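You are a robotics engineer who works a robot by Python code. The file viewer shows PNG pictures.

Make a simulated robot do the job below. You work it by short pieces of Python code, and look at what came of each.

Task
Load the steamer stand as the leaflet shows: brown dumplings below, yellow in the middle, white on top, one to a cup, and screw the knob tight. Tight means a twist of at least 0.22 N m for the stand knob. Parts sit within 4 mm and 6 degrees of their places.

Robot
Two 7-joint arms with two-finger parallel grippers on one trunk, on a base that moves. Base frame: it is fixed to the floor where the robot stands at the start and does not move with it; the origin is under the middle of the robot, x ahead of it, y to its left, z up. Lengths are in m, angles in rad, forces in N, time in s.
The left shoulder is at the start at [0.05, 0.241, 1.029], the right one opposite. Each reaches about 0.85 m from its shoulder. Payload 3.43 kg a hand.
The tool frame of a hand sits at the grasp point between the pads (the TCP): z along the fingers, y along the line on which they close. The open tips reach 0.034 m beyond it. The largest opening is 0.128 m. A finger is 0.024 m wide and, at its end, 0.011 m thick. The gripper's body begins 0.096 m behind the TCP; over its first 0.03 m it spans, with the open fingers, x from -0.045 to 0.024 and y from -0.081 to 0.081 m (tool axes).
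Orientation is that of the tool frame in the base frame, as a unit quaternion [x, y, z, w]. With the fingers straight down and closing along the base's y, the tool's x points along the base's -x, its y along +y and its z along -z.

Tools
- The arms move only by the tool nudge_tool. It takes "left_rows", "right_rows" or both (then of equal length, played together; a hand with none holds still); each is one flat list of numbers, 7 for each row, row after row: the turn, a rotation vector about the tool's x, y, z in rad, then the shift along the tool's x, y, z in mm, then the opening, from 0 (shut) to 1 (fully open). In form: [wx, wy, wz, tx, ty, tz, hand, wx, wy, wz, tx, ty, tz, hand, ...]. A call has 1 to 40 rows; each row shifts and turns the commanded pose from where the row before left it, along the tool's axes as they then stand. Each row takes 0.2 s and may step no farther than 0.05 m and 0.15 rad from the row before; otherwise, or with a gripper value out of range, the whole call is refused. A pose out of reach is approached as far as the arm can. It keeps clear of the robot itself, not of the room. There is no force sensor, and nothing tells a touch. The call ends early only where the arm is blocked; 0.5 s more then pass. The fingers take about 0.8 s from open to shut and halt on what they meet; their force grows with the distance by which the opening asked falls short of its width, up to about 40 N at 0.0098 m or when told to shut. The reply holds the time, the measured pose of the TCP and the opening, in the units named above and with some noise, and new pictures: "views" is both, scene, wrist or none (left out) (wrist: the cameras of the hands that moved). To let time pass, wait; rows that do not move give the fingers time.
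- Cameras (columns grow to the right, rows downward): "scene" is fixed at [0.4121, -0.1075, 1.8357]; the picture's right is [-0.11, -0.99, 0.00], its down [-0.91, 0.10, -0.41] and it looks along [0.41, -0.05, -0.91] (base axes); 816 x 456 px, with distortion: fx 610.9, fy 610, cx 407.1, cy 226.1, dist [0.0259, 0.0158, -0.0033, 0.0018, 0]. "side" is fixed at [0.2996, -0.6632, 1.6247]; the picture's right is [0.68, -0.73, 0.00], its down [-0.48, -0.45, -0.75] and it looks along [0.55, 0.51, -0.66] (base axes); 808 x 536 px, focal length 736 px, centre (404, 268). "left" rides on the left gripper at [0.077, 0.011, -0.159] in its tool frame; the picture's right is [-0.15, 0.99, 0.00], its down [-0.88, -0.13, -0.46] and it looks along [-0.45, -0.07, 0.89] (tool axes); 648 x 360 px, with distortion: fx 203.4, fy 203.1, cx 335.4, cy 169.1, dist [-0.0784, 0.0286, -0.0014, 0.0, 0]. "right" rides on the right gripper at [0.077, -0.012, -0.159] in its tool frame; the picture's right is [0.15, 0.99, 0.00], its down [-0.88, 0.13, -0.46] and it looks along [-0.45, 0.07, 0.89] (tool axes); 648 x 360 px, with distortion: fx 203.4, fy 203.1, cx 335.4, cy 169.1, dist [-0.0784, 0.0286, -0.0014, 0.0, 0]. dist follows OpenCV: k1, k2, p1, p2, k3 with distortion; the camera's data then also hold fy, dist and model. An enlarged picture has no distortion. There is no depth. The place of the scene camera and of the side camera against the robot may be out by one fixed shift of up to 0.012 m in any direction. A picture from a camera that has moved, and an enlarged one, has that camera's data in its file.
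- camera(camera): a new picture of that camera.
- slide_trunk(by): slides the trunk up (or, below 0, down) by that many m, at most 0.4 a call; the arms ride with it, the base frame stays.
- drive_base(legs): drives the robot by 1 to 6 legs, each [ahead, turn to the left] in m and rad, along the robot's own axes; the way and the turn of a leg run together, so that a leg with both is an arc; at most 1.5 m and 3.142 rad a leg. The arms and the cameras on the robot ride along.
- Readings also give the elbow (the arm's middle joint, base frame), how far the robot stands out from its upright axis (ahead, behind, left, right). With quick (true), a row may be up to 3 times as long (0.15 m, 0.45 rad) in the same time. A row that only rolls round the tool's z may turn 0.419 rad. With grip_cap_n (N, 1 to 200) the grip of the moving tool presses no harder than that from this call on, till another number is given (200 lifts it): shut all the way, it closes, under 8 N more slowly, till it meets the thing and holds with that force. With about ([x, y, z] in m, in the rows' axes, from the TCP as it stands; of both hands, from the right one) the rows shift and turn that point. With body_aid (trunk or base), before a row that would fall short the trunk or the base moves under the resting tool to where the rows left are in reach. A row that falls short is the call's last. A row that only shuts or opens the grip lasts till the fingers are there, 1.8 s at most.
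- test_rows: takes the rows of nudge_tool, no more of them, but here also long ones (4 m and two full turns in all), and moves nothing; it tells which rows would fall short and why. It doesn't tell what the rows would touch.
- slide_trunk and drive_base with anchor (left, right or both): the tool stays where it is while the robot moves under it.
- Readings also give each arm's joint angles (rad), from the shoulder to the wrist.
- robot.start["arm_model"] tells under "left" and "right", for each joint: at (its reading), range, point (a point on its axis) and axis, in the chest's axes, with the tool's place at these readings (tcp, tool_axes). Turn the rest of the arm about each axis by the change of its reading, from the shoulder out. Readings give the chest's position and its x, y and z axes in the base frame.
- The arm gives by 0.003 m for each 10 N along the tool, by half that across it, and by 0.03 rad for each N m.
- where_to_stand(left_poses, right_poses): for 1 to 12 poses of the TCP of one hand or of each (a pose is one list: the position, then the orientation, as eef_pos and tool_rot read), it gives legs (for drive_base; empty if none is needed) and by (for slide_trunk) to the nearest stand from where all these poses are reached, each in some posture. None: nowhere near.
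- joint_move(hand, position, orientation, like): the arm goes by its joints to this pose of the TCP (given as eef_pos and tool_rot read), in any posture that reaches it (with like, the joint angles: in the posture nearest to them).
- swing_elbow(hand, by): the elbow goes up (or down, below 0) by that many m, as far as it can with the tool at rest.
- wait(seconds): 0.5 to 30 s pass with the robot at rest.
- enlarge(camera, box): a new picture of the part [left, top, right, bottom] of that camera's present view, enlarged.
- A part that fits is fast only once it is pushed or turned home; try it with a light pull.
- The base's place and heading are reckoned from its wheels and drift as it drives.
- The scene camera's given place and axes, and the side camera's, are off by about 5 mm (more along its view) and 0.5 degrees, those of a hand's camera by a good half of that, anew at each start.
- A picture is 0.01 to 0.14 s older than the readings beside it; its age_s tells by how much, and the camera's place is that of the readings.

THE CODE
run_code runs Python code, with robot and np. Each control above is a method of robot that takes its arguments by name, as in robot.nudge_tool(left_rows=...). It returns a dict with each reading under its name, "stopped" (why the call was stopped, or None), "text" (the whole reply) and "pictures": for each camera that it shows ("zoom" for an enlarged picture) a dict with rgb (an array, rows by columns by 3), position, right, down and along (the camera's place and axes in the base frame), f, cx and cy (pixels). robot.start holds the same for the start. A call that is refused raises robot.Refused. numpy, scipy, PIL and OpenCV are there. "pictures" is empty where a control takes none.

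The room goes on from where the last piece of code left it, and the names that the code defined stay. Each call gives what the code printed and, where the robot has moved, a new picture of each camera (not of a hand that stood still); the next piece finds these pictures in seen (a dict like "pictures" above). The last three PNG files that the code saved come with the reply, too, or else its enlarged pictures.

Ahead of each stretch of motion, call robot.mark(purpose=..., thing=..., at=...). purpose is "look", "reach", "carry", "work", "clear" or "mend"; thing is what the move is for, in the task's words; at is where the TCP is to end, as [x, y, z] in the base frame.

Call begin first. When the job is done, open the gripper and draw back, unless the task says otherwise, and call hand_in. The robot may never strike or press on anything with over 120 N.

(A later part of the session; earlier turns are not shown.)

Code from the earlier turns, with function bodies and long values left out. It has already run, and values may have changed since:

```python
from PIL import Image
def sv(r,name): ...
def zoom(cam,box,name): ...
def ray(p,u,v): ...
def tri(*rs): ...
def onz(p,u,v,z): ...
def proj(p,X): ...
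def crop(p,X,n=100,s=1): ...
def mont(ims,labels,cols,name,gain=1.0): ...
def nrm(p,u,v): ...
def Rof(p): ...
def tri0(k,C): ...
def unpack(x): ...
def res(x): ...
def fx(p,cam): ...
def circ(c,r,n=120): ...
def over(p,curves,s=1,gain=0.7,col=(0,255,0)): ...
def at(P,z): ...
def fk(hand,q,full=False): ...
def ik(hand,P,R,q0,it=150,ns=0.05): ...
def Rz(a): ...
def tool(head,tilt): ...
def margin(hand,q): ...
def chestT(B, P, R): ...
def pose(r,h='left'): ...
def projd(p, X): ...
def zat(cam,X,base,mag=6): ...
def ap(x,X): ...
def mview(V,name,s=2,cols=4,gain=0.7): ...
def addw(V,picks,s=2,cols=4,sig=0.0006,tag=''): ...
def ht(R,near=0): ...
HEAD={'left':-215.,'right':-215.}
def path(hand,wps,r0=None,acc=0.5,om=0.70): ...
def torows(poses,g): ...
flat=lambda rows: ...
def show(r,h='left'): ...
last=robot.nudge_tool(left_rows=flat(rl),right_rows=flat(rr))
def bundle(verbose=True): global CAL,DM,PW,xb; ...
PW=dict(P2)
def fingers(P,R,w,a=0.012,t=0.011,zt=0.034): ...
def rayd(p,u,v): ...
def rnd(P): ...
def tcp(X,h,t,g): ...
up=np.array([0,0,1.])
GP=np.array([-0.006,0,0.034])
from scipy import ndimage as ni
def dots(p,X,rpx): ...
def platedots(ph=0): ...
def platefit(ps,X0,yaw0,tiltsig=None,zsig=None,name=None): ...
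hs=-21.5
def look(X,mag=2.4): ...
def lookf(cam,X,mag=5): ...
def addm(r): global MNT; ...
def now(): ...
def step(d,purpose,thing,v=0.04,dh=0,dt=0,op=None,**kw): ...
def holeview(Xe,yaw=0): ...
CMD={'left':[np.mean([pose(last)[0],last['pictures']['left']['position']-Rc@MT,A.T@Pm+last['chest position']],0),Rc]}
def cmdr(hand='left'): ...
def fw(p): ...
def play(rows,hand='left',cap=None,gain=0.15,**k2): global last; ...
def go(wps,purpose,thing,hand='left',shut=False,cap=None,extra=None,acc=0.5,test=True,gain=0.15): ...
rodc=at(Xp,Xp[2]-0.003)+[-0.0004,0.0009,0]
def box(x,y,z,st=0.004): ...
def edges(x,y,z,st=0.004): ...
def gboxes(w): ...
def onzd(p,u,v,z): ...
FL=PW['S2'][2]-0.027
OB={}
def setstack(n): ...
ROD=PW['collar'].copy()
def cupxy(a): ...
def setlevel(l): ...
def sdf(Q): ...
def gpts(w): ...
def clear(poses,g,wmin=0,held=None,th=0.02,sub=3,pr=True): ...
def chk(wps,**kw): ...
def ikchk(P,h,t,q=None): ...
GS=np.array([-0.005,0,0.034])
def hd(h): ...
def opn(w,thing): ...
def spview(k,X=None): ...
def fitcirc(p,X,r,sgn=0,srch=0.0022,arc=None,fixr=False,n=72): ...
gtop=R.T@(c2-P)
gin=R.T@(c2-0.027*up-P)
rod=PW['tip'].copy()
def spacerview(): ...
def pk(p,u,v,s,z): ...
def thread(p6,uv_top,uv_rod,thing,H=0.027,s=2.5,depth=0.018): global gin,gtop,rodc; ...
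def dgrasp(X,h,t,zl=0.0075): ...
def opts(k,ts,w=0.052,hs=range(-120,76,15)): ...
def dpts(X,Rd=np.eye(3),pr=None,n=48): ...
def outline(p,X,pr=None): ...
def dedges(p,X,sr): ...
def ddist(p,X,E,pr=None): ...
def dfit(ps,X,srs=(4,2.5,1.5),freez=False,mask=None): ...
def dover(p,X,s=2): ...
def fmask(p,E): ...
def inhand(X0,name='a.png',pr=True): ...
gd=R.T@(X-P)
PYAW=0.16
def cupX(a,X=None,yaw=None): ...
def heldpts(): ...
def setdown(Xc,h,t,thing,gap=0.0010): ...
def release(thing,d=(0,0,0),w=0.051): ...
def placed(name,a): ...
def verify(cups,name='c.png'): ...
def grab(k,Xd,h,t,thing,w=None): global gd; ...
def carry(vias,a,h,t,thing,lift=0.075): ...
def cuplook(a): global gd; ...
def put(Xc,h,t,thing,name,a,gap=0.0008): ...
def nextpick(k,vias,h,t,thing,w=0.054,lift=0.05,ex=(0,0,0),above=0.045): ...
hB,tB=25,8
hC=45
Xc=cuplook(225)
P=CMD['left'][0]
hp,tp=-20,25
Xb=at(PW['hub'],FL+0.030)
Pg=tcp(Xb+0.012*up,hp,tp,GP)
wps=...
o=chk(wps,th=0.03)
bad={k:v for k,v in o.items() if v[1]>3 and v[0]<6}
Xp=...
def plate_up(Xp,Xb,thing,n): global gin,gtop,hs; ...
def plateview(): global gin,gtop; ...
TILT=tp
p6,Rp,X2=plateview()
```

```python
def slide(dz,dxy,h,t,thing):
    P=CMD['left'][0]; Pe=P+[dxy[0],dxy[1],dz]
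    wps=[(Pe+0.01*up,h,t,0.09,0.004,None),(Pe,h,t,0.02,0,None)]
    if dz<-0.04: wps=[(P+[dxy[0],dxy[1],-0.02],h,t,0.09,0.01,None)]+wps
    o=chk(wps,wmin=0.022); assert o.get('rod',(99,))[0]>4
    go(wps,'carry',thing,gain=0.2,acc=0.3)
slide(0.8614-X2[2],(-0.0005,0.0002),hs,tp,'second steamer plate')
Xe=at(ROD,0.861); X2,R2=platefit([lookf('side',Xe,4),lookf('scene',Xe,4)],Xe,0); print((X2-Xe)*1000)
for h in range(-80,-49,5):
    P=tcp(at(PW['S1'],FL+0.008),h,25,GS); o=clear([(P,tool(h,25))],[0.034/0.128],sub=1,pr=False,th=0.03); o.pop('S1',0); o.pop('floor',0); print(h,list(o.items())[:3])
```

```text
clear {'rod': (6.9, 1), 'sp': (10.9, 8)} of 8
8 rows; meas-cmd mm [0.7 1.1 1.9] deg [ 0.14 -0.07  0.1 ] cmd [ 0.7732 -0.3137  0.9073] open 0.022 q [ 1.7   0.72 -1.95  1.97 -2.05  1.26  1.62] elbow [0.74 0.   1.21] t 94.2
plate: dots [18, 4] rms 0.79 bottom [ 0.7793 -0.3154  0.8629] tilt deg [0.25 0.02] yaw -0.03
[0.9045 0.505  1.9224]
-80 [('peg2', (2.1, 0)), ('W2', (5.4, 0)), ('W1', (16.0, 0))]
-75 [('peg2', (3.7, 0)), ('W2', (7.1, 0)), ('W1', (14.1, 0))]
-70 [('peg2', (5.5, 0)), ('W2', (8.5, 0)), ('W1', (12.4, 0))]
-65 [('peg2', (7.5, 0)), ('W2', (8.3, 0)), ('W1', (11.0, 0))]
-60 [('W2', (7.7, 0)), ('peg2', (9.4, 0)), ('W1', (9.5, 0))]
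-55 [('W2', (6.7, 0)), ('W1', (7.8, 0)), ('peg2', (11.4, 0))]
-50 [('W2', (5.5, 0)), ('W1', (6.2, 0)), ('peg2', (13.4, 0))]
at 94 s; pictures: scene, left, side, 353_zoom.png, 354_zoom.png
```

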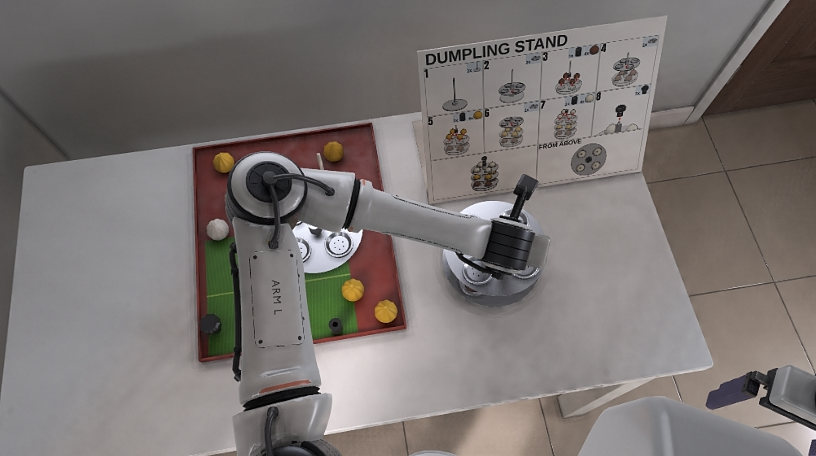

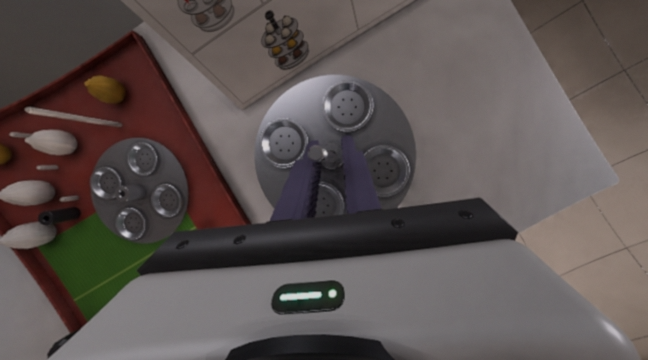

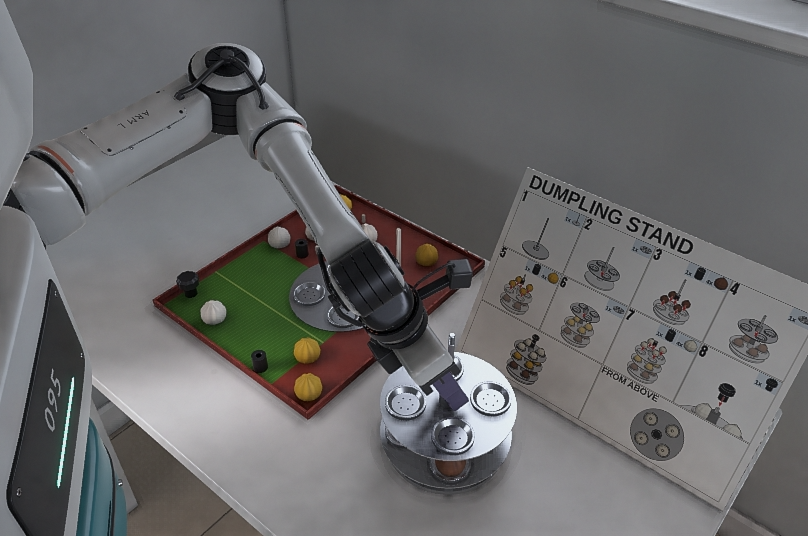

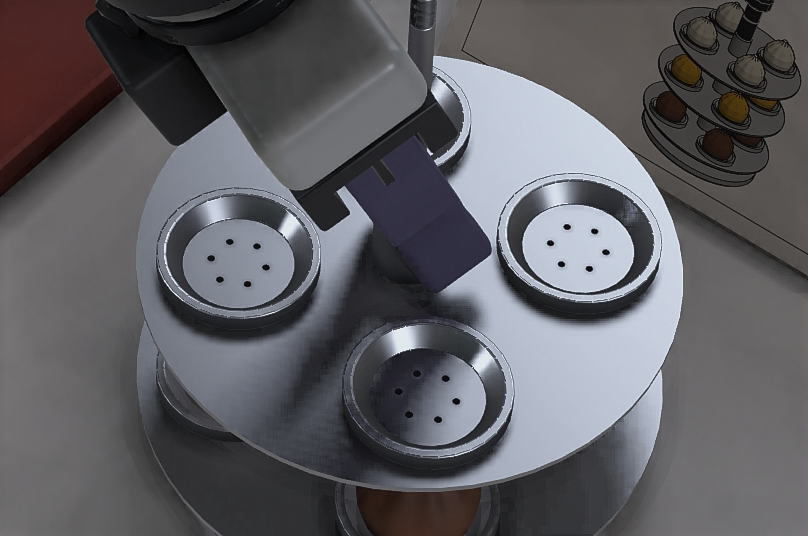

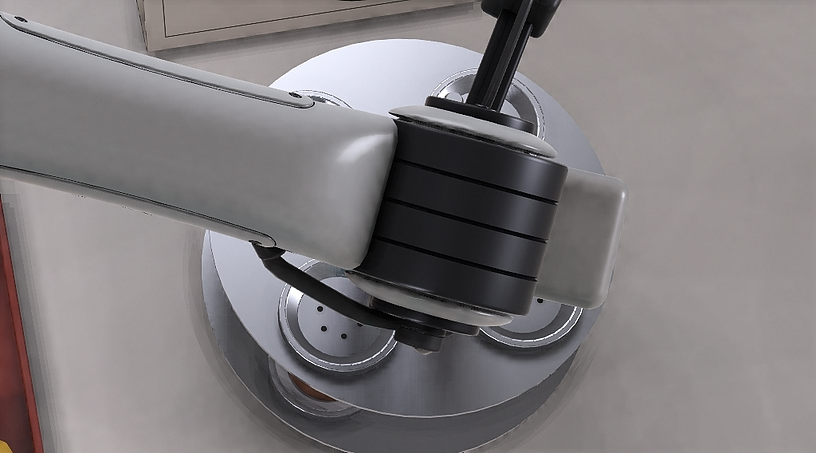

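```python
release('second steamer plate',(-0.0003,0,-0.0012),w=0.036); setlevel(1); OB['sp']=OB['shub']
for a in (45,135,225,315): OB.pop('d%d'%a)
P,R=CMD['left']; h,t=ht(R,-20); hS,tS=-62,25
Pg=tcp(at(PW['S1'],FL+0.008),hS,tS,GS)
wps=[(P-0.04*hd(h)+0.045*up,h,t,0.12,0.03,None),(np.array([0.79,-0.12,0.98]),-38,25,0.24,0.1,0.034),(Pg+0.09*up,hS,tS,0.24,0.035,None),(Pg+0.05*up,hS,tS,0.2,0,None)]
o=chk(wps,th=0.03); bad={k:v for k,v in o.items() if v[1]>2 and v[0]<6}
if not bad:
    go(wps,'reach','second spacer',gain=0.5)
    p=spview('S1'); c,rr,q=fitcirc(p,PW['S1'],0.011); print(c,rr,q,(c-PW['S1'])*1000)
    Image.fromarray(over(p,[circ(c,rr,40)],2)).save('a.png')
    p=look(c,3); Image.fromarray(over(p,fingers(tcp(at(c,FL+0.008),hS,tS,GS),tool(hS,tS),0.034),1.5)).save('b.png')
    X2,R2=platefit([lookf('side',Xe,4),lookf('scene',Xe,4)],Xe,0); print((X2-Xe)*1000)
```

```text
2 rows; meas-cmd mm [ 0.7 -0.4 -0.7] deg [-0.04  0.09 -0.19] cmd [ 0.773  -0.3135  0.9065] open 0.0358 q [ 1.7   0.71 -1.95  1.97 -2.05  1.25  1.62] elbow [0.74 0.   1.21] t 95.2
clear {'cups': (3.8, 1), 'shub': (5.7, 2), 'sp': (5.7, 2), 'plate': (8.6, 1), 'rod': (11.2, 3), 'W2': (27.4, 15), 'S1': (28.9, 15)} of 15
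15 rows; meas-cmd mm [ 0.6  0.8 -0.2] deg [0.06 0.04 0.09] cmd [0.9127 0.1319 0.8755] open 0.0336 q [ 2.02  1.79 -2.22  1.35 -1.24  1.08 -1.  ] elbow [0.58 0.26 1.16] t 98.7
[0.9168 0.1217 0.8116] 0.011127188026562883 0.9166666666666666 [-0.4657 -1.4975  0.    ]
plate: dots [22, 24] rms 0.81 bottom [ 0.7794 -0.3155  0.8621] tilt deg [ 0.11 -0.11] yaw 0.01
[0.9615 0.4605 1.1405]
at 99 s; pictures: scene, left, side, a.png, b.png
```

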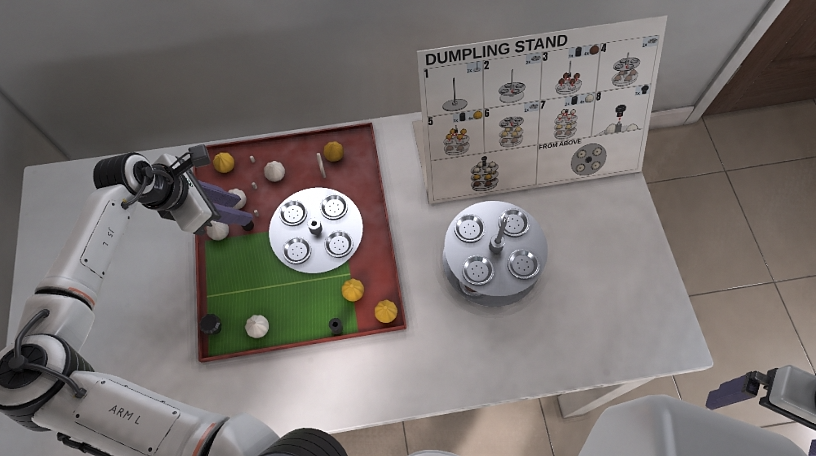

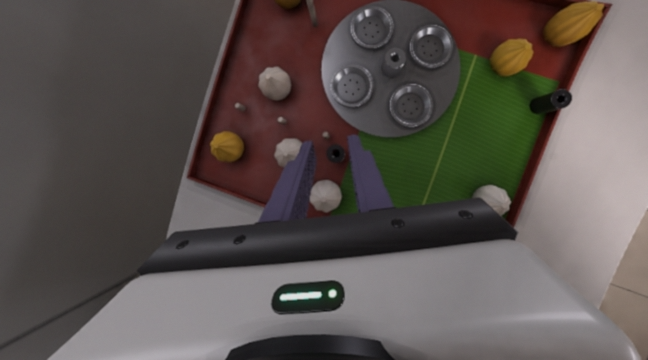

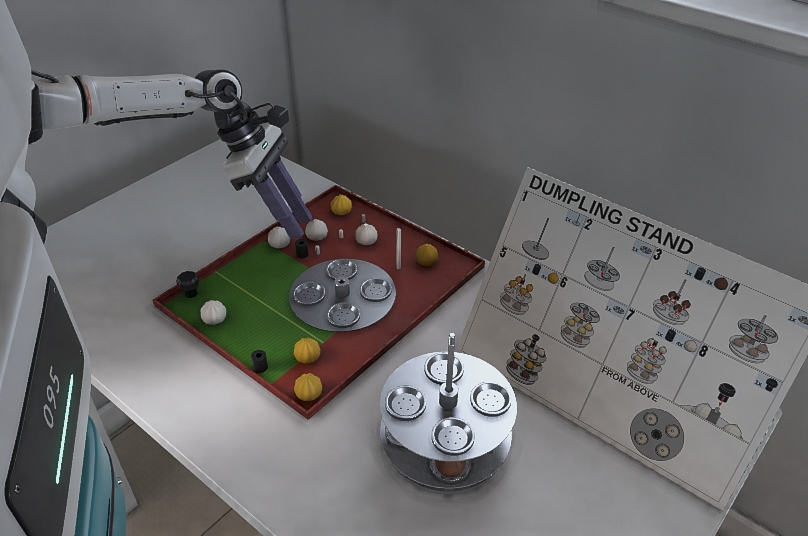

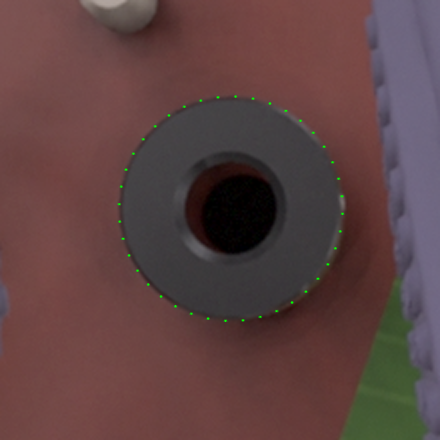

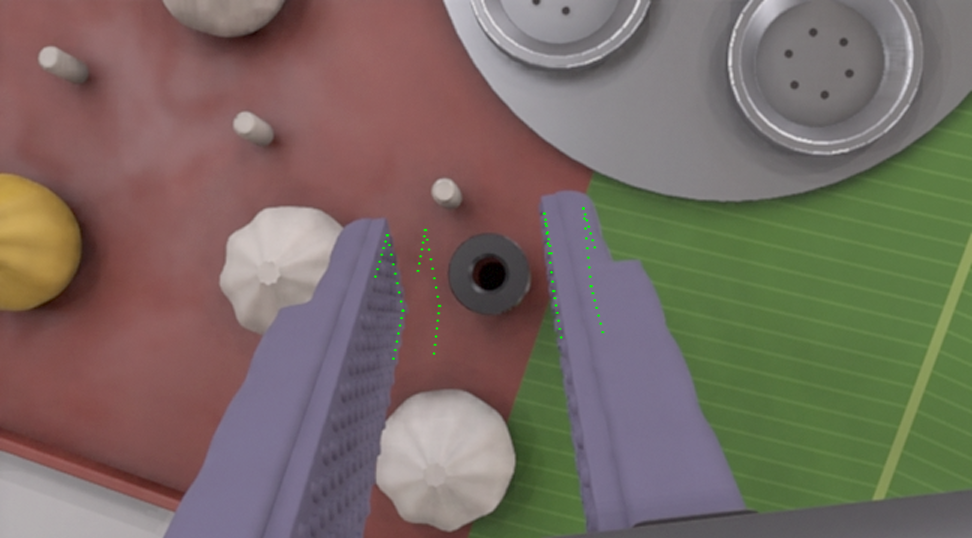

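```python
PL=X2.copy(); PYAW2=0.01; PYAW=0.01
def setlevel(l):
    z=0.804+0.058*l; OB['plate']=[(ROD[:2],0.087,0.78,z+0.004)]; OB['cups']=[(cupxy(a),0.026,0.78,z+0.010) for a in (45,135,225,315)]; OB['shub']=[(ROD[:2],0.012,0.78,z+0.03)]
setlevel(1); OB.pop('sp')
def spacer_up(k,c,h,t,zg,thing,h1,g=GS,lift=0.07):
    global gin,gtop
    Pg=tcp(at(c,FL+zg),h,t,g)
    wps=[(Pg+0.025*up,h,t,0.1,0.005,None),(Pg,h,t,0.05,0,None)]; chk(wps)
    go(wps,'reach',thing,shut=True,cap=20,gain=0.1)
    assert 0.018<last['left_opening']<0.023
    P,R=CMD['left']; Xs=at(c,PW[k][2]); gtop=R.T@(Xs-P); gtop[1]=0; gin=gtop-R.T@(0.028*up); OB.pop(k)
    Pa=tcp(rod+[0.0015,0,0.006],h1,t,gin)
    wps=[(P+lift*up,h,t,0.15,0.04,None),(np.r_[P[:2]+0.5*(Pa[:2]-P[:2]),Pa[2]+0.02],(h+h1)/2,t,0.24,0.1,None),(Pa+0.02*up,h1,t,0.24,0.018,None),(Pa,h1,t,0.05,0,None)]
    o=chk(wps,wmin=0.022,held=(circ(Xs-0.028*up,0.011,16)-P)@R); bad={k:v for k,v in o.items() if v[1]>1 and v[0]<6}
    if bad: raise Exception(bad)
    go(wps,'carry',thing,gain=0.4)
def spacerview():
    P,R=CMD['left']; Xt=P+R@gtop; Xb=P+R@gin
    p6=crop(look(Xt,6),Xt,110)
    a=np.hstack([over(p6,[],2.5,0.55),over(p6,[circ(at(Xb,rod[2]),0.003,24),circ(Xt,0.0055,30)],2.5,0.55),over(crop(lookf('side',Xb,6),Xb,110),[circ(rod,0.003,16),circ(Xb,0.011,40)],2.5,0.55)])
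    Image.fromarray(a).save('a.png'); return p6
h1=-35; spacer_up('S1',c,hS,tS,0.008,'second spacer',h1); p6=spacerview()
```

```text
clear {'S1': (4.9, 3), 'floor': (5.0, 5), 'peg2': (7.1, 5), 'W2': (9.1, 5), 'W1': (11.1, 5), 'stack': (16.6, 5)} of 5
6 rows; meas-cmd mm [-0.6 -0.8  0. ] deg [0.06 0.04 0.09] cmd [0.9122 0.1304 0.8255] open 0.0202 q [ 1.86  1.69 -2.33  1.29 -1.03  0.86 -1.12] elbow [0.6  0.25 1.17] t 101.1
clear {'floor': (2.9, 1), 'peg2': (6.0, 1), 'rod': (8.1, 15), 'W1': (13.4, 1), 'W2': (15.2, 1)} of 15
15 rows; meas-cmd mm [ 0.3 -1.4 -0.2] deg [-0.32  0.03 -0.11] cmd [ 0.772  -0.3103  1.0401] open 0.0202 q [ 1.82  0.84 -1.65  2.01 -1.78  1.43  1.19] elbow [0.73 0.05 1.24] t 104.5
at 105 s; pictures: scene, left, side, a.png
```

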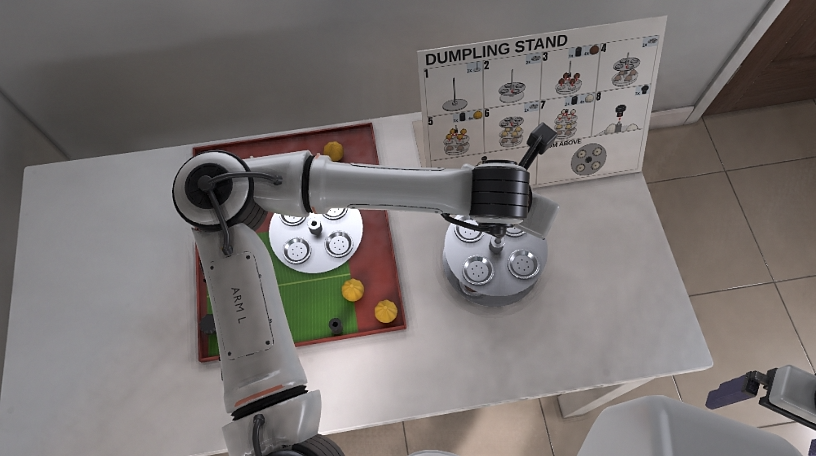

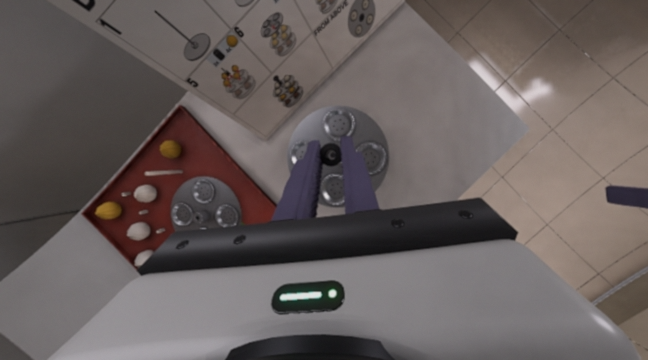

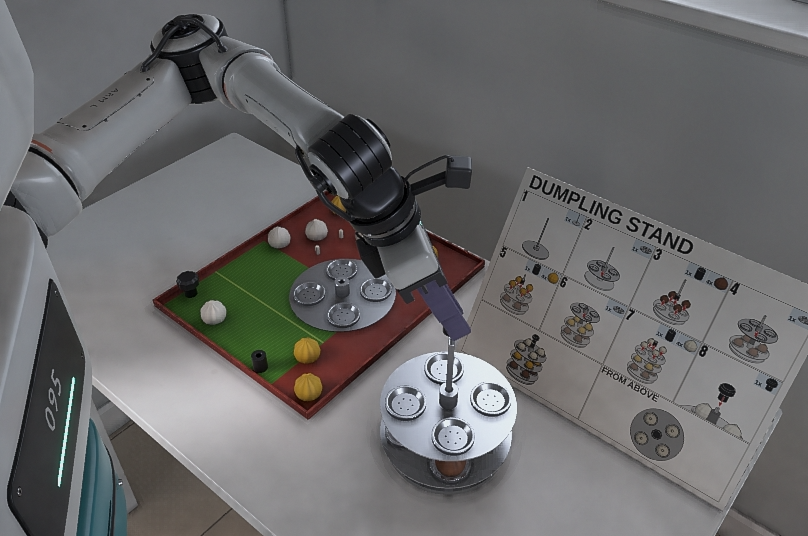

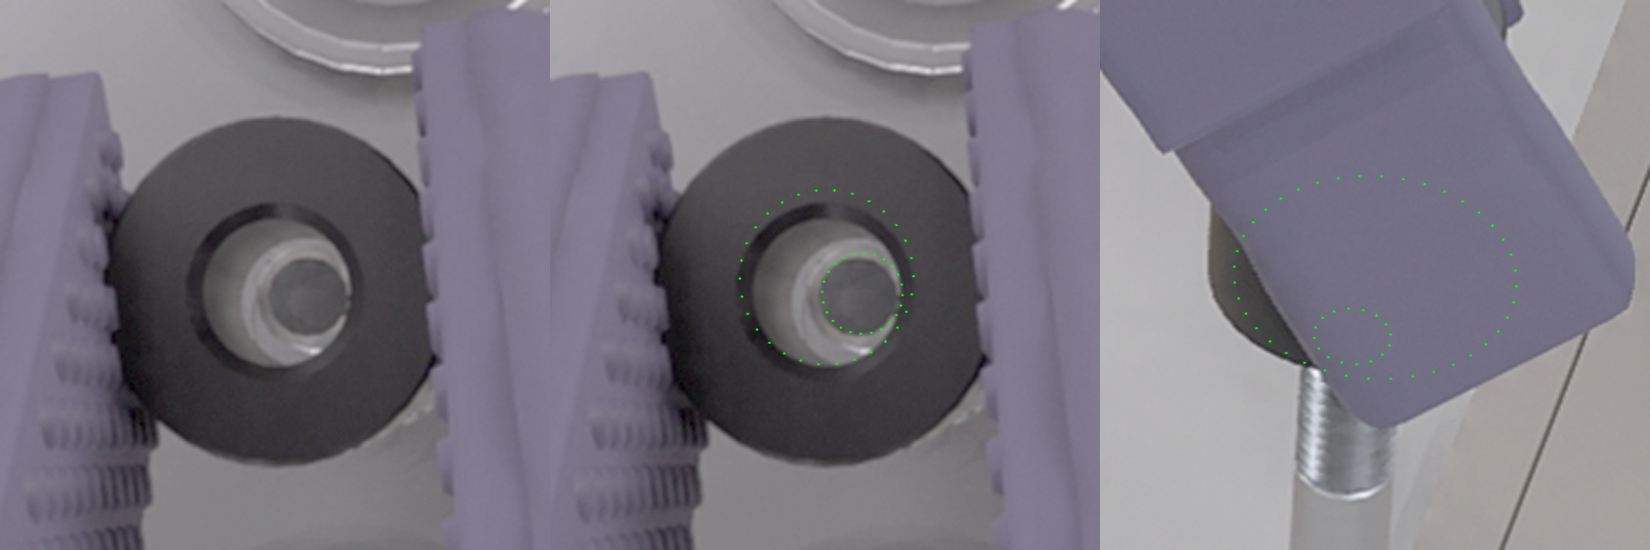

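```python
def thread2(p6,uv_top,uv_rod,thing,zseat,H=0.028,s=2.5):
    global gtop,gin,rodc
    P,R=CMD['left']; h,t=HEAD['left'],TILT
    Xt=pk(p6,*uv_top,s,(P+R@gtop)[2]); gtop=R.T@(Xt-P); gin=R.T@(Xt-H*up-P)
    rodc=pk(p6,*uv_rod,s,rod[2]); print('offset mm',(rodc-Xt+H*up)*1000,'rod vs fixed',(rodc-rod)*1000)
    zb=Xt[2]-H; W=lambda z:tcp(at(rodc,z),h,t,gin)
    wps=[(W(max(zb-0.003,rod[2]+0.003)),h,t,0.008,0.001,None),(W(rod[2]-0.005),h,t,0.015,0.002,None),(W(zseat+0.01),h,t,0.07,0.003,None),(W(zseat),h,t,0.02,0,None)]
    go(wps,'carry',thing,gain=0.3,acc=0.25)
TILT=tS
thread2(p6,(276,291),(308,296),'second spacer',PL[2]+0.030+0.0003)
p6=spacerview()
for k in ['Y1','Y2']: opts(k,(14,),hs=range(-45,61,15))
for k in ['Y3','Y4']: opts(k,(0,),hs=range(-120,76,15))
```

```text
offset mm [ 0.6865 -0.3035 -5.9158] rod vs fixed [ 1.6349 -0.2848  0.    ]
13 rows; meas-cmd mm [0.2 0.1 0.9] deg [0.18 0.02 0.35] cmd [ 0.7727 -0.3112  0.9344] open 0.0202 q [ 1.65  0.83 -1.79  2.02 -2.02  1.26  1.3 ] elbow [0.74 0.04 1.2 ] t 107.8
Y1 14 -45:wall 3 | -30:wall 8 | -15:peg0 12 | 0:peg0 14 | 15:peg0 13 | 30:wall 9 | 45:wall 3 | 60:wall 0
Y2 14 -45:wall 11 | -30:wall 17 | -15:lpeg 20 | 0:lpeg 11 | 15:lpeg 4 | 30:lpeg -2 | 45:lpeg -0 | 60:lpeg 2
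Y3 0 -120:S3 18 | -105:S3 16 | -90:stack 18 | -75:Y4 14 | -60:Y4 11 | -45:Y4 12 | -30:Y4 12 | -15:Y4 12 | 0:Y4 18 | 15:Y4 27 | 30:S3 19 | 45:S3 16 | 60:S3 18 | 75:S3 16
Y4 0 -120:wall 0 | -105:wall 0 | -90:wall 0 | -75:wall 0 | -60:wall 0 | -45:wall 0 | -30:wall 0 | -15:wall 0 | 0:wall 0 | 15:wall 0 | 30:wall 0 | 45:wall 0 | 60:wall 0 | 75:wall 0
at 108 s; pictures: scene, left, side, a.png
```

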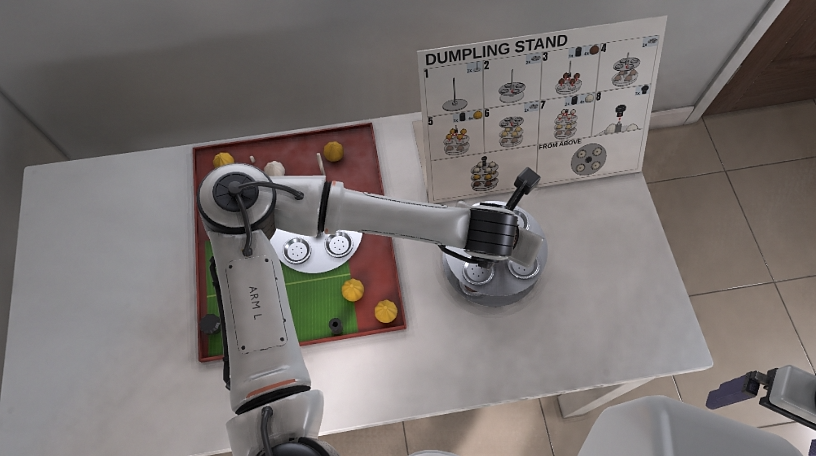

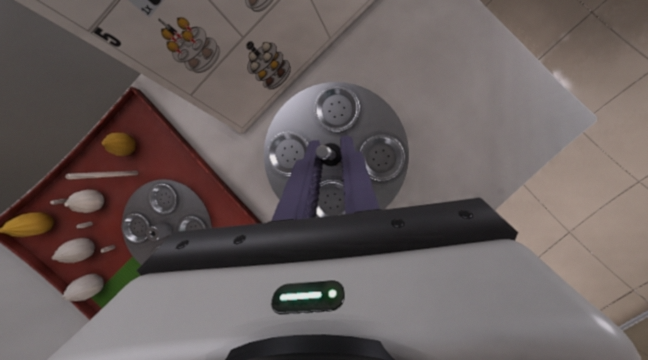

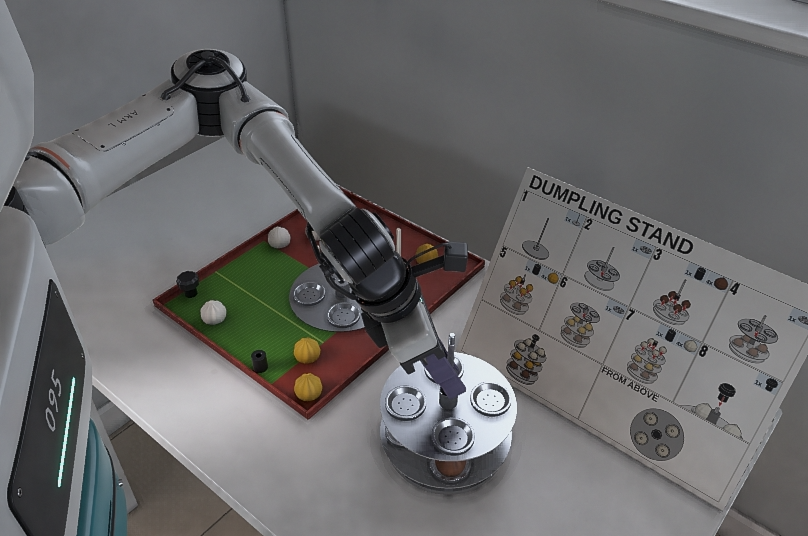

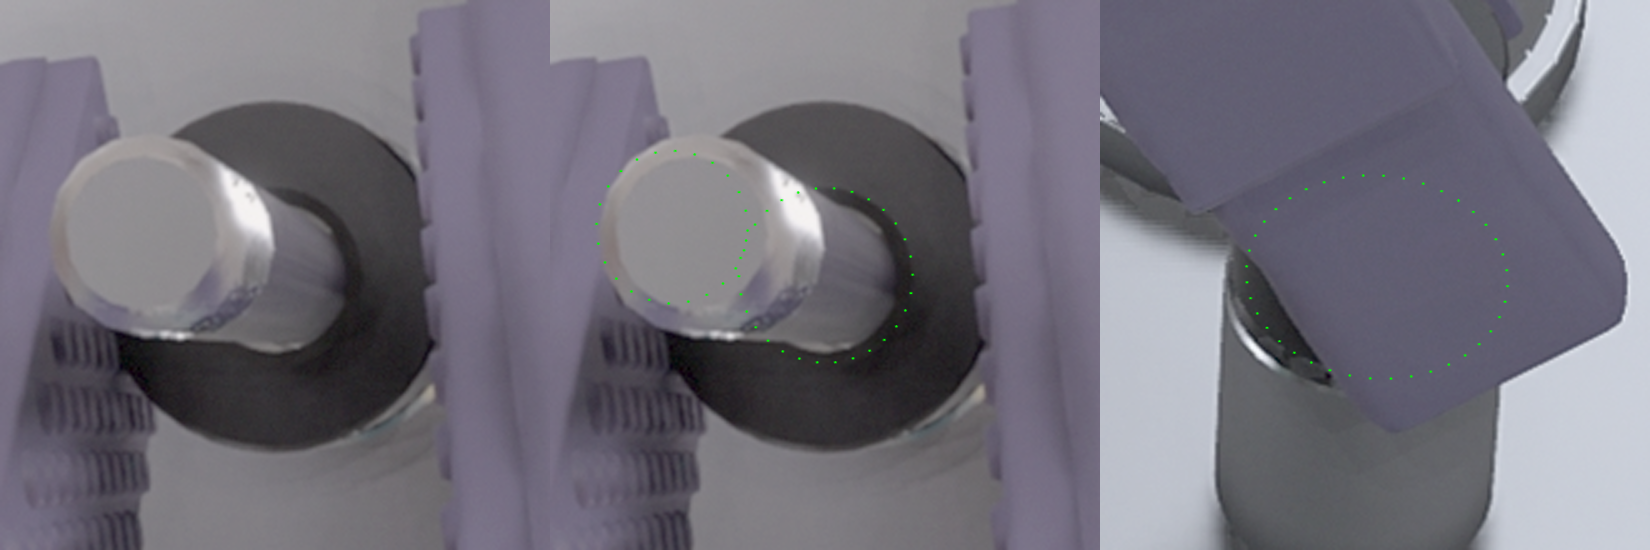

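```python
Xk=np.array([0.695,-0.128,0.79])
pa=crop(lookf('side',Xk,6),Xk,200); pb=crop(lookf('scene',Xk,6),Xk,200)
Image.fromarray(np.hstack([over(pa,[],2,0.55),over(pb,[],2,0.55)])).save('a.png')
```

```text
at 108 s; pictures: a.png
```

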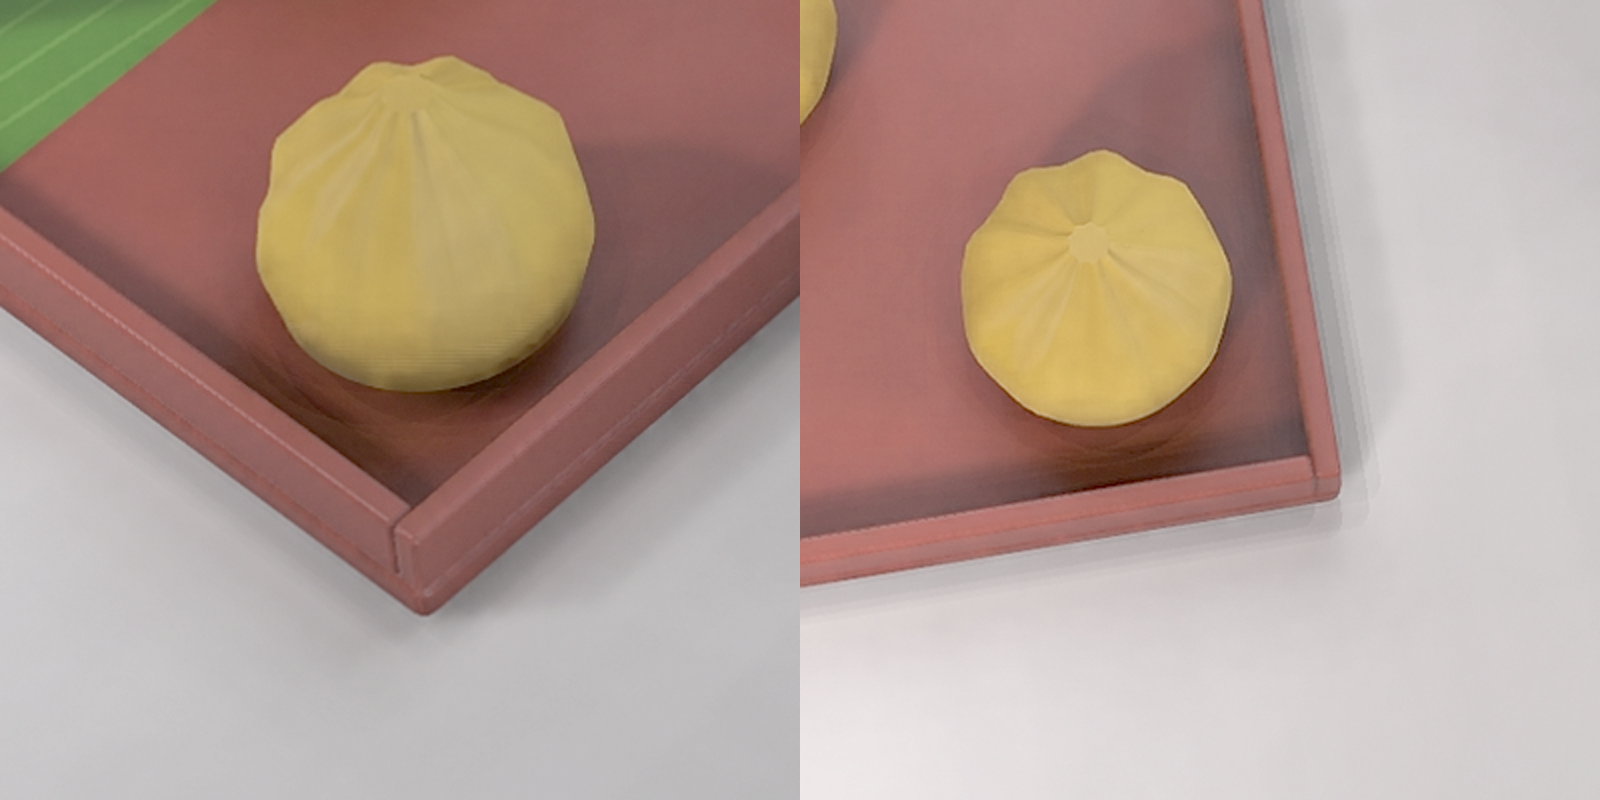

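```python
r2=lambda p,u,v:ray(p,(u+.5)/2-.5,(v+.5)/2-.5)
ci=tri(r2(pa,410,506),r2(pb,1309-800,455)); co=tri(r2(pa,413,539),r2(pb,1339-800,474)); cb=tri(r2(pa,425,614),r2(pb,1335-800,499)); print(ci,co,cb,FL)
zt=ci[0][2]
a1=pk(pa,0,205,2,zt); a2=pk(pa,800,182,2,zt); b1=pk(pb,0,539,2,zt); b2=pk(pb,1238-800,0,2,zt); print(a1,b1,a2,b2)
for e in (a1,b1,a2,b2):
    d=(e-ci[0])[:2]; d/=np.linalg.norm(d); v=(PW['Y4']-ci[0])[:2]; print(abs(d[0]*v[1]-d[1]*v[0]), abs(d[0]*(PW['S3']-ci[0])[1]-d[1]*(PW['S3']-ci[0])[0]))
```

```text
(array([ 0.6834, -0.1428,  0.794 ]), [np.float64(0.0001493176622191985), np.float64(0.0001493176622189341)]) (array([ 0.68  , -0.1468,  0.7944]), [np.float64(8.508958416723882e-06), np.float64(8.508958416575135e-06)]) (array([ 0.6805, -0.1462,  0.7791]), [np.float64(0.00018798711247058385), np.float64(0.0001879871124706071)]) 0.7845790076419421
[ 0.6813 -0.0727  0.794 ] [ 0.6813 -0.0674  0.794 ] [ 0.7476 -0.142   0.794 ] [ 0.7545 -0.1415  0.794 ]
0.02935290119915318 0.017309663367637597
0.02928352097136726 0.017012669333393113
0.02780292769960182 0.11723665157751499
0.027651673372352033 0.1171554013298349
at 108 s; pictures: none, as the robot has not moved
```

```python
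TR=np.array([[0.6723,0.2106,0.7922],[0.6817,-0.1448,0.7922],[1.1031,-0.1384,0.7922],[1.0962,0.2232,0.7922]])
def cuplook(a):
    global gd
    P,R=CMD['left']; X,im=inhand(P+R@gd); gd=R.T@(X-P); Xn=cupX(a)
    pw=crop(look(Xn,4.5),Xn+0.01*up,150)
    # fit the rim's bright outer line on the part that is not hidden
    g=ni.gaussian_filter(pw['rgb'].astype(float).mean(2),0.7); g=np.abs(g-ni.gaussian_filter(g,3))
    c,t=outline(pw,X); best=(0,)
    C0=np.vstack([circ(Xn+0.006*up,0.0259,120),circ(Xn+0.006*up,0.0229,120)]); uv=proj(pw,C0)
    m=(fmask(pw,uv)>0)&(ddist(pw,X,uv)>10)
    for dx in np.arange(-4,4.01,0.2):
        for dy in np.arange(-4,4.01,0.2):
            uv=proj(pw,C0[m]+[dx/1000,dy/1000,0]); s=np.sqrt(ni.map_coordinates(g,[uv[:,1],uv[:,0]],order=1)).mean()
            if s>best[0]: best=(s,dx,dy)
    Xc=Xn+[best[1]/1000,best[2]/1000,0]
    ps=crop(lookf('side',X+0.015*up,5),X+0.015*up,150)
    Image.fromarray(np.hstack([im,over(pw,[circ(Xc+0.006*up,0.0229,40),circ(Xc+0.006*up,0.0259,60)],2),dover(ps,X,2)])).save('a.png')
    print('rim pts',m.sum(),'cup vs fixed',((Xc-Xn)*1000).round(1),'dumpling-cup mm',((X-Xc)*1000).round(1))
    return Xn+0.7*(Xc-Xn)+0.0005*up
release('second spacer',w=0.034); OB['sp']=[(ROD[:2],0.011,0.78,PL[2]+0.058)]
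hB,tB=0,0; h=HEAD['left']
Xd=nextpick('Y3',[((0.735,-0.19,0.98),-22,14)],hB,tB,'yellow dumpling',lift=0.035,ex=-0.04*hd(h))
```

```text
1 rows; meas-cmd mm [ 0.2 -0.   0.7] deg [0.13 0.01 0.25] cmd [ 0.7728 -0.3112  0.9346] open 0.0342 q [ 1.65  0.83 -1.79  2.02 -2.02  1.26  1.3 ] elbow [0.74 0.04 1.2 ] t 108.5
clear {'sp': (5.3, 1), 'shub': (11.0, 1), 'rod': (12.3, 1), 'Y3': (21.6, 10), 'cups': (29.4, 1)} of 10
10 rows; meas-cmd mm [ 0.1 -1.   0.8] deg [ 0.11 -0.23  0.11] cmd [ 0.7592 -0.061   0.8701] open 0.054 q [ 1.54  1.46 -1.83  2.09 -1.72  1.33  1.27] elbow [0.65 0.21 1.18] t 111.0
Y3 fit [ 0.7596 -0.0608  0.7846] d mm [ 0.4  0.2 -0. ] q 0.91
at 111 s; pictures: scene, left, side, a.png
```

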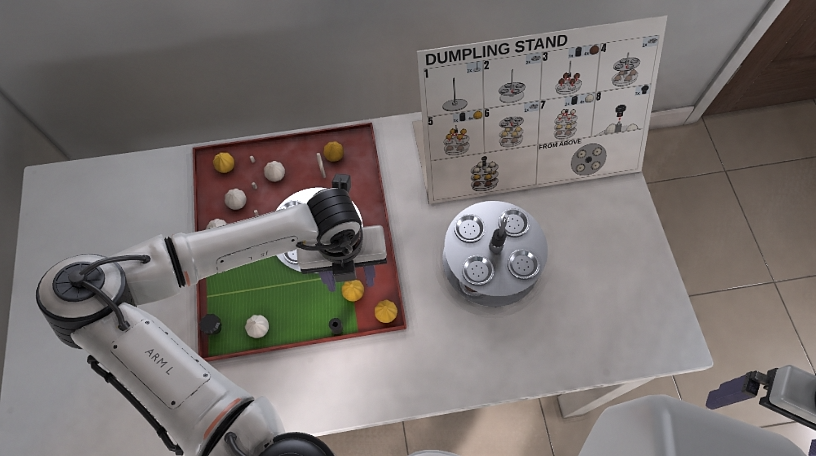

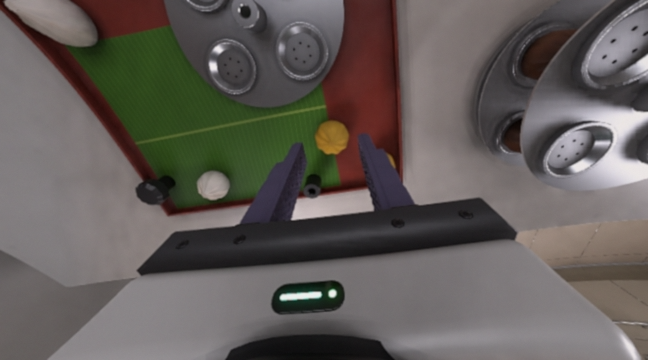

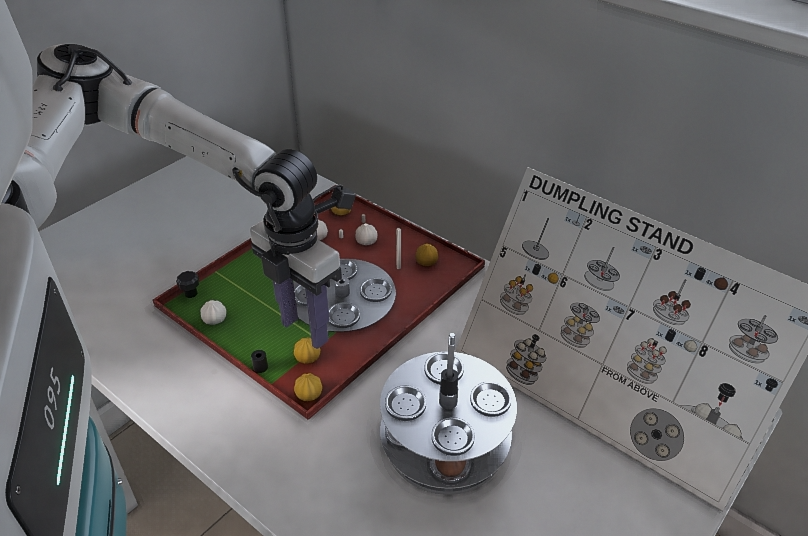

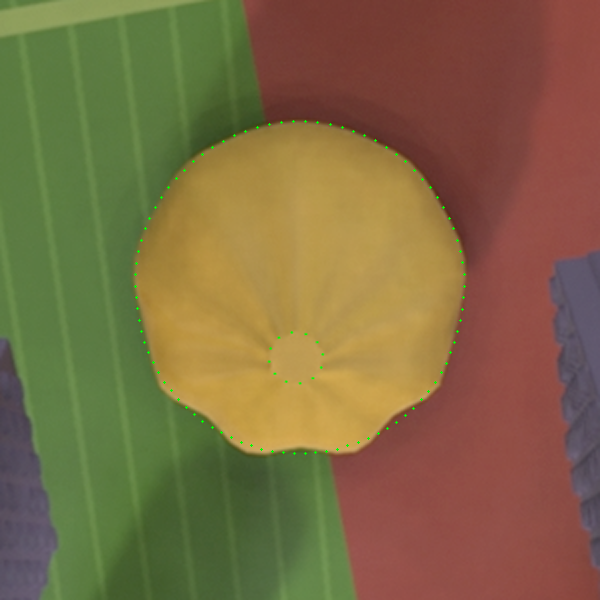

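```python
ZL=0.0075
grab('Y3',Xd,hB,tB,'yellow dumpling')
hC=-45; carry([((0.84,-0.22,0.985),-25),((0.845,-0.335,0.985),-42)],315,hC,tB,'yellow dumpling',lift=0.1)
Xc=cuplook(315)
```

```text
5 rows; meas-cmd mm [-0.4  2.8 -1.8] deg [-0.11  0.   -0.11] cmd [ 0.7596 -0.0608  0.8261] open 0.0392 q [ 1.44  1.42 -1.87  2.04 -1.79  1.19  1.28] elbow [0.66 0.2  1.18] t 114.6
in hand [-0.0004 -0.0002  0.0411] d mm [-0.5  0.7  0. ] q 0.92
clear {'floor': (3.8, 1), 'cups': (8.1, 14), 'plate': (14.1, 14), 'Y4': (21.7, 1), 'shub': (23.4, 14), 'sp': (24.4, 13), 'rod': (25.8, 10)} of 14
14 rows; meas-cmd mm [-0.3  0.5 -0.5] deg [-0.04 -0.11  0.08] cmd [ 0.8184 -0.3547  0.9213] open 0.0392 q [ 1.58  0.5  -1.7   1.26 -1.52  1.45  0.59] elbow [ 0.74 -0.06  1.2 ] t 117.8
in hand [-0.0003 -0.0002  0.0411] d mm [ 0.1 -0.   0. ] q 0.93
rim pts 96 cup vs fixed [ 1.8 -0.8  0. ] dumpling-cup mm [-1.8  1.  13.8]
at 118 s; pictures: scene, left, side, c.png, a.png
```

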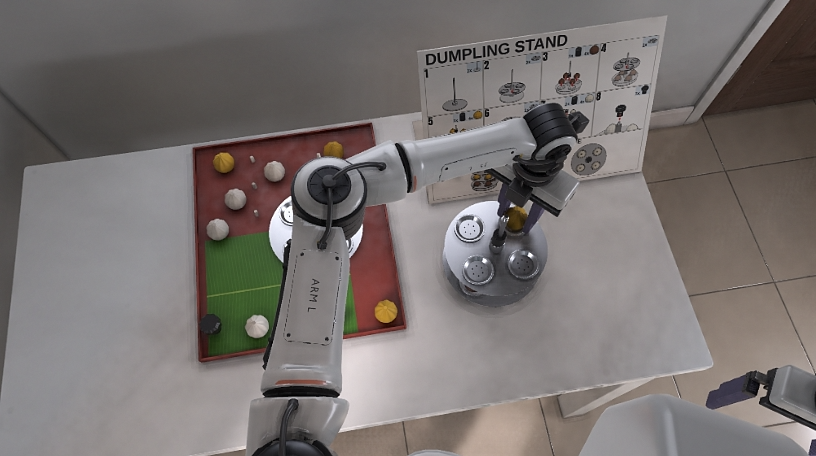

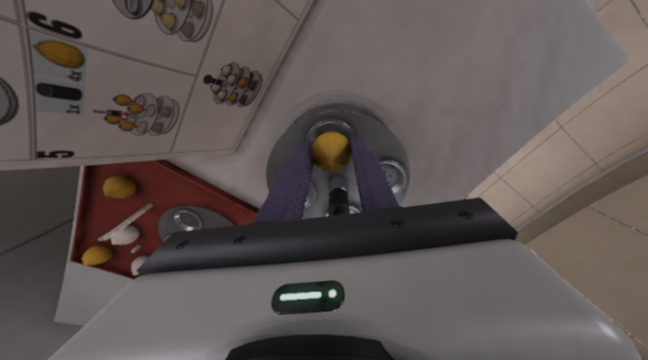

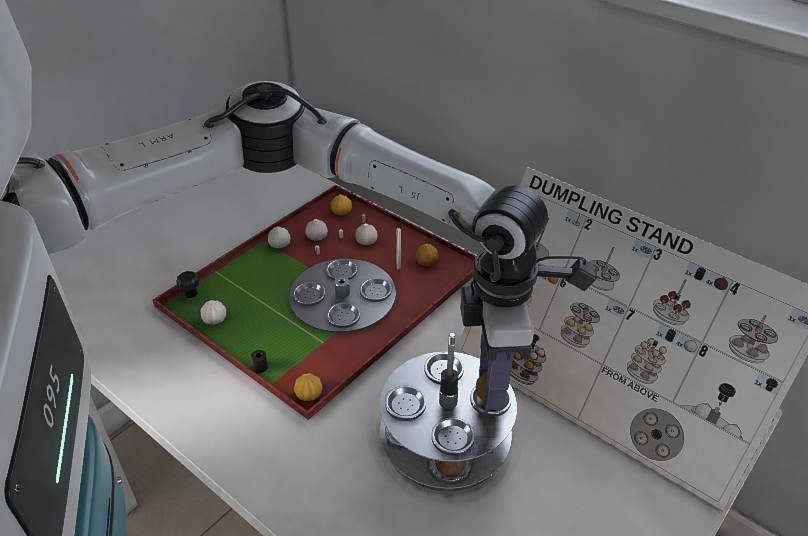

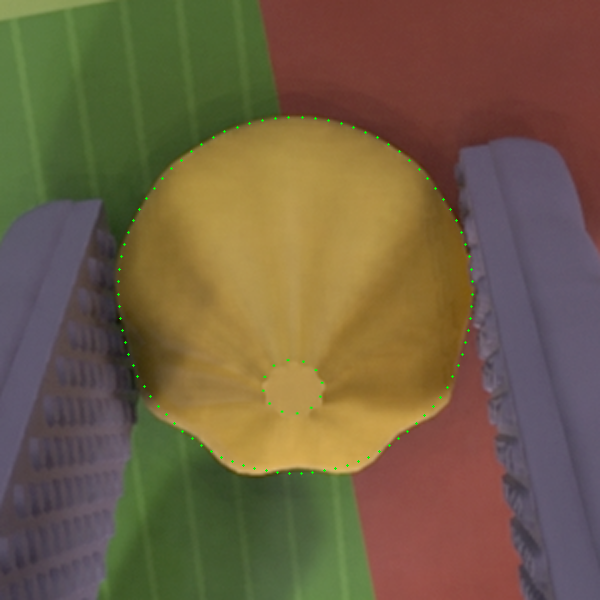

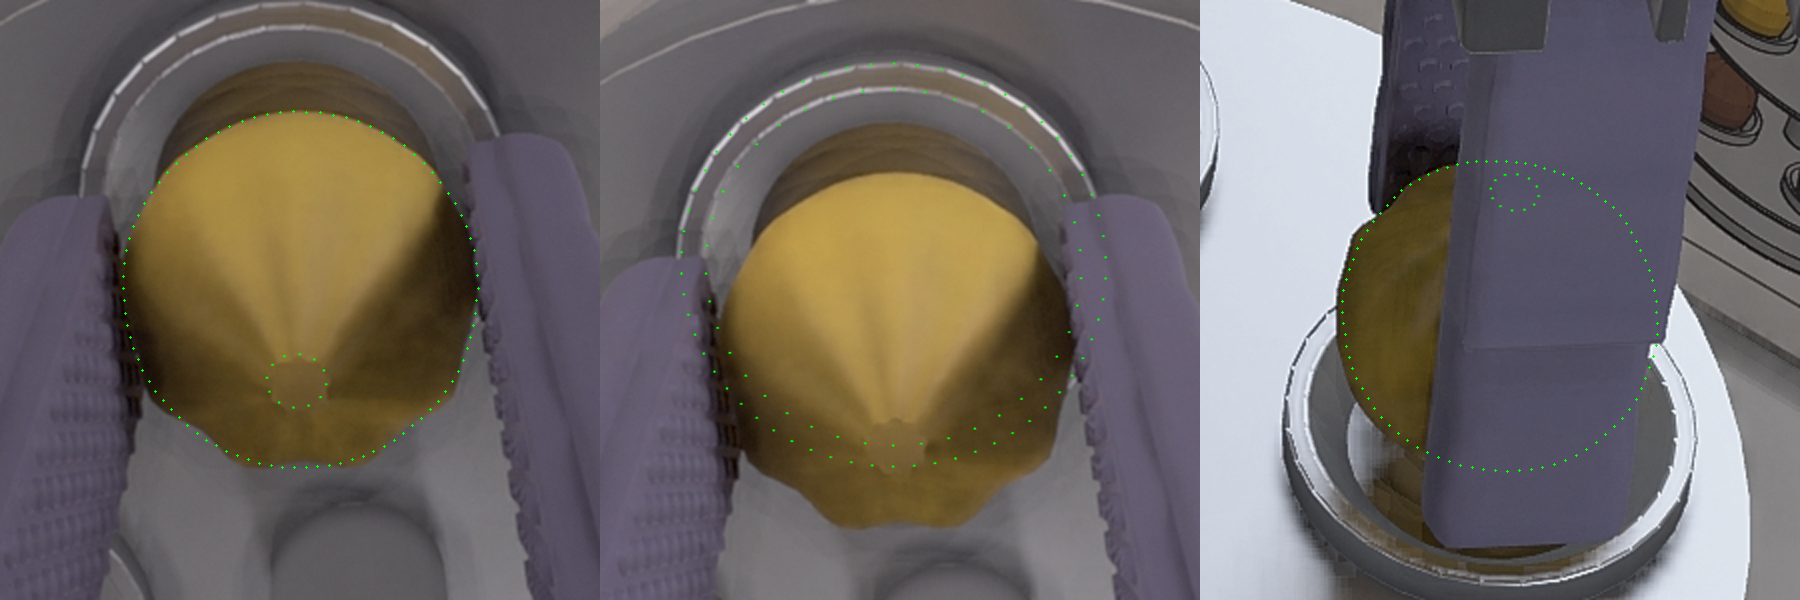

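```python
Xc=Xc-[0.0004,-0.0002,0]
put(Xc,hC,tB,'yellow dumpling','d315',315)
ZL=0.0065; hB,tB=-20,14
Xd=nextpick('Y2',[((0.85,-0.33,0.99),-45,0),((0.86,-0.20,0.99),-40,4),((0.96,-0.08,0.97),-25,11)],hB,tB,'yellow dumpling'); verify([315])
```

```text
3 rows; meas-cmd mm [-0.4  0.1  0.1] deg [ 0.06 -0.15  0.08] cmd [ 0.8192 -0.3551  0.9086] open 0.0392 q [ 1.56  0.49 -1.71  1.25 -1.54  1.43  0.58] elbow [ 0.74 -0.07  1.19] t 118.7
1 rows; meas-cmd mm [0.2 1.  0.3] deg [-0.16 -0.03 -0.45] cmd [ 0.8191 -0.3551  0.9086] open 0.0507 q [ 1.56  0.49 -1.71  1.24 -1.54  1.43  0.57] elbow [ 0.74 -0.07  1.19] t 119.5
clear {'d315': (4.8, 1), 'cups': (6.4, 1), 'plate': (12.4, 1), 'Y2': (22.7, 14), 'rod': (26.8, 1), 'lpeg': (28.2, 12)} of 14
14 rows; meas-cmd mm [ 2.6 -1.   1.1] deg [ 0.06  0.1  -0.19] cmd [ 1.0441 -0.0495  0.872 ] open 0.0541 q [ 1.46  1.01 -1.71  0.89 -1.51  1.11  0.16] elbow [0.73 0.09 1.17] t 122.7
Y2 fit [ 1.0499 -0.051   0.7846] d mm [-0.2  0.7 -0. ] q 1.00
cup 315 off mm [ 0.6  0.6 -0. ] q 0.89
at 123 s; pictures: scene, left, side, a.png, c.png
```

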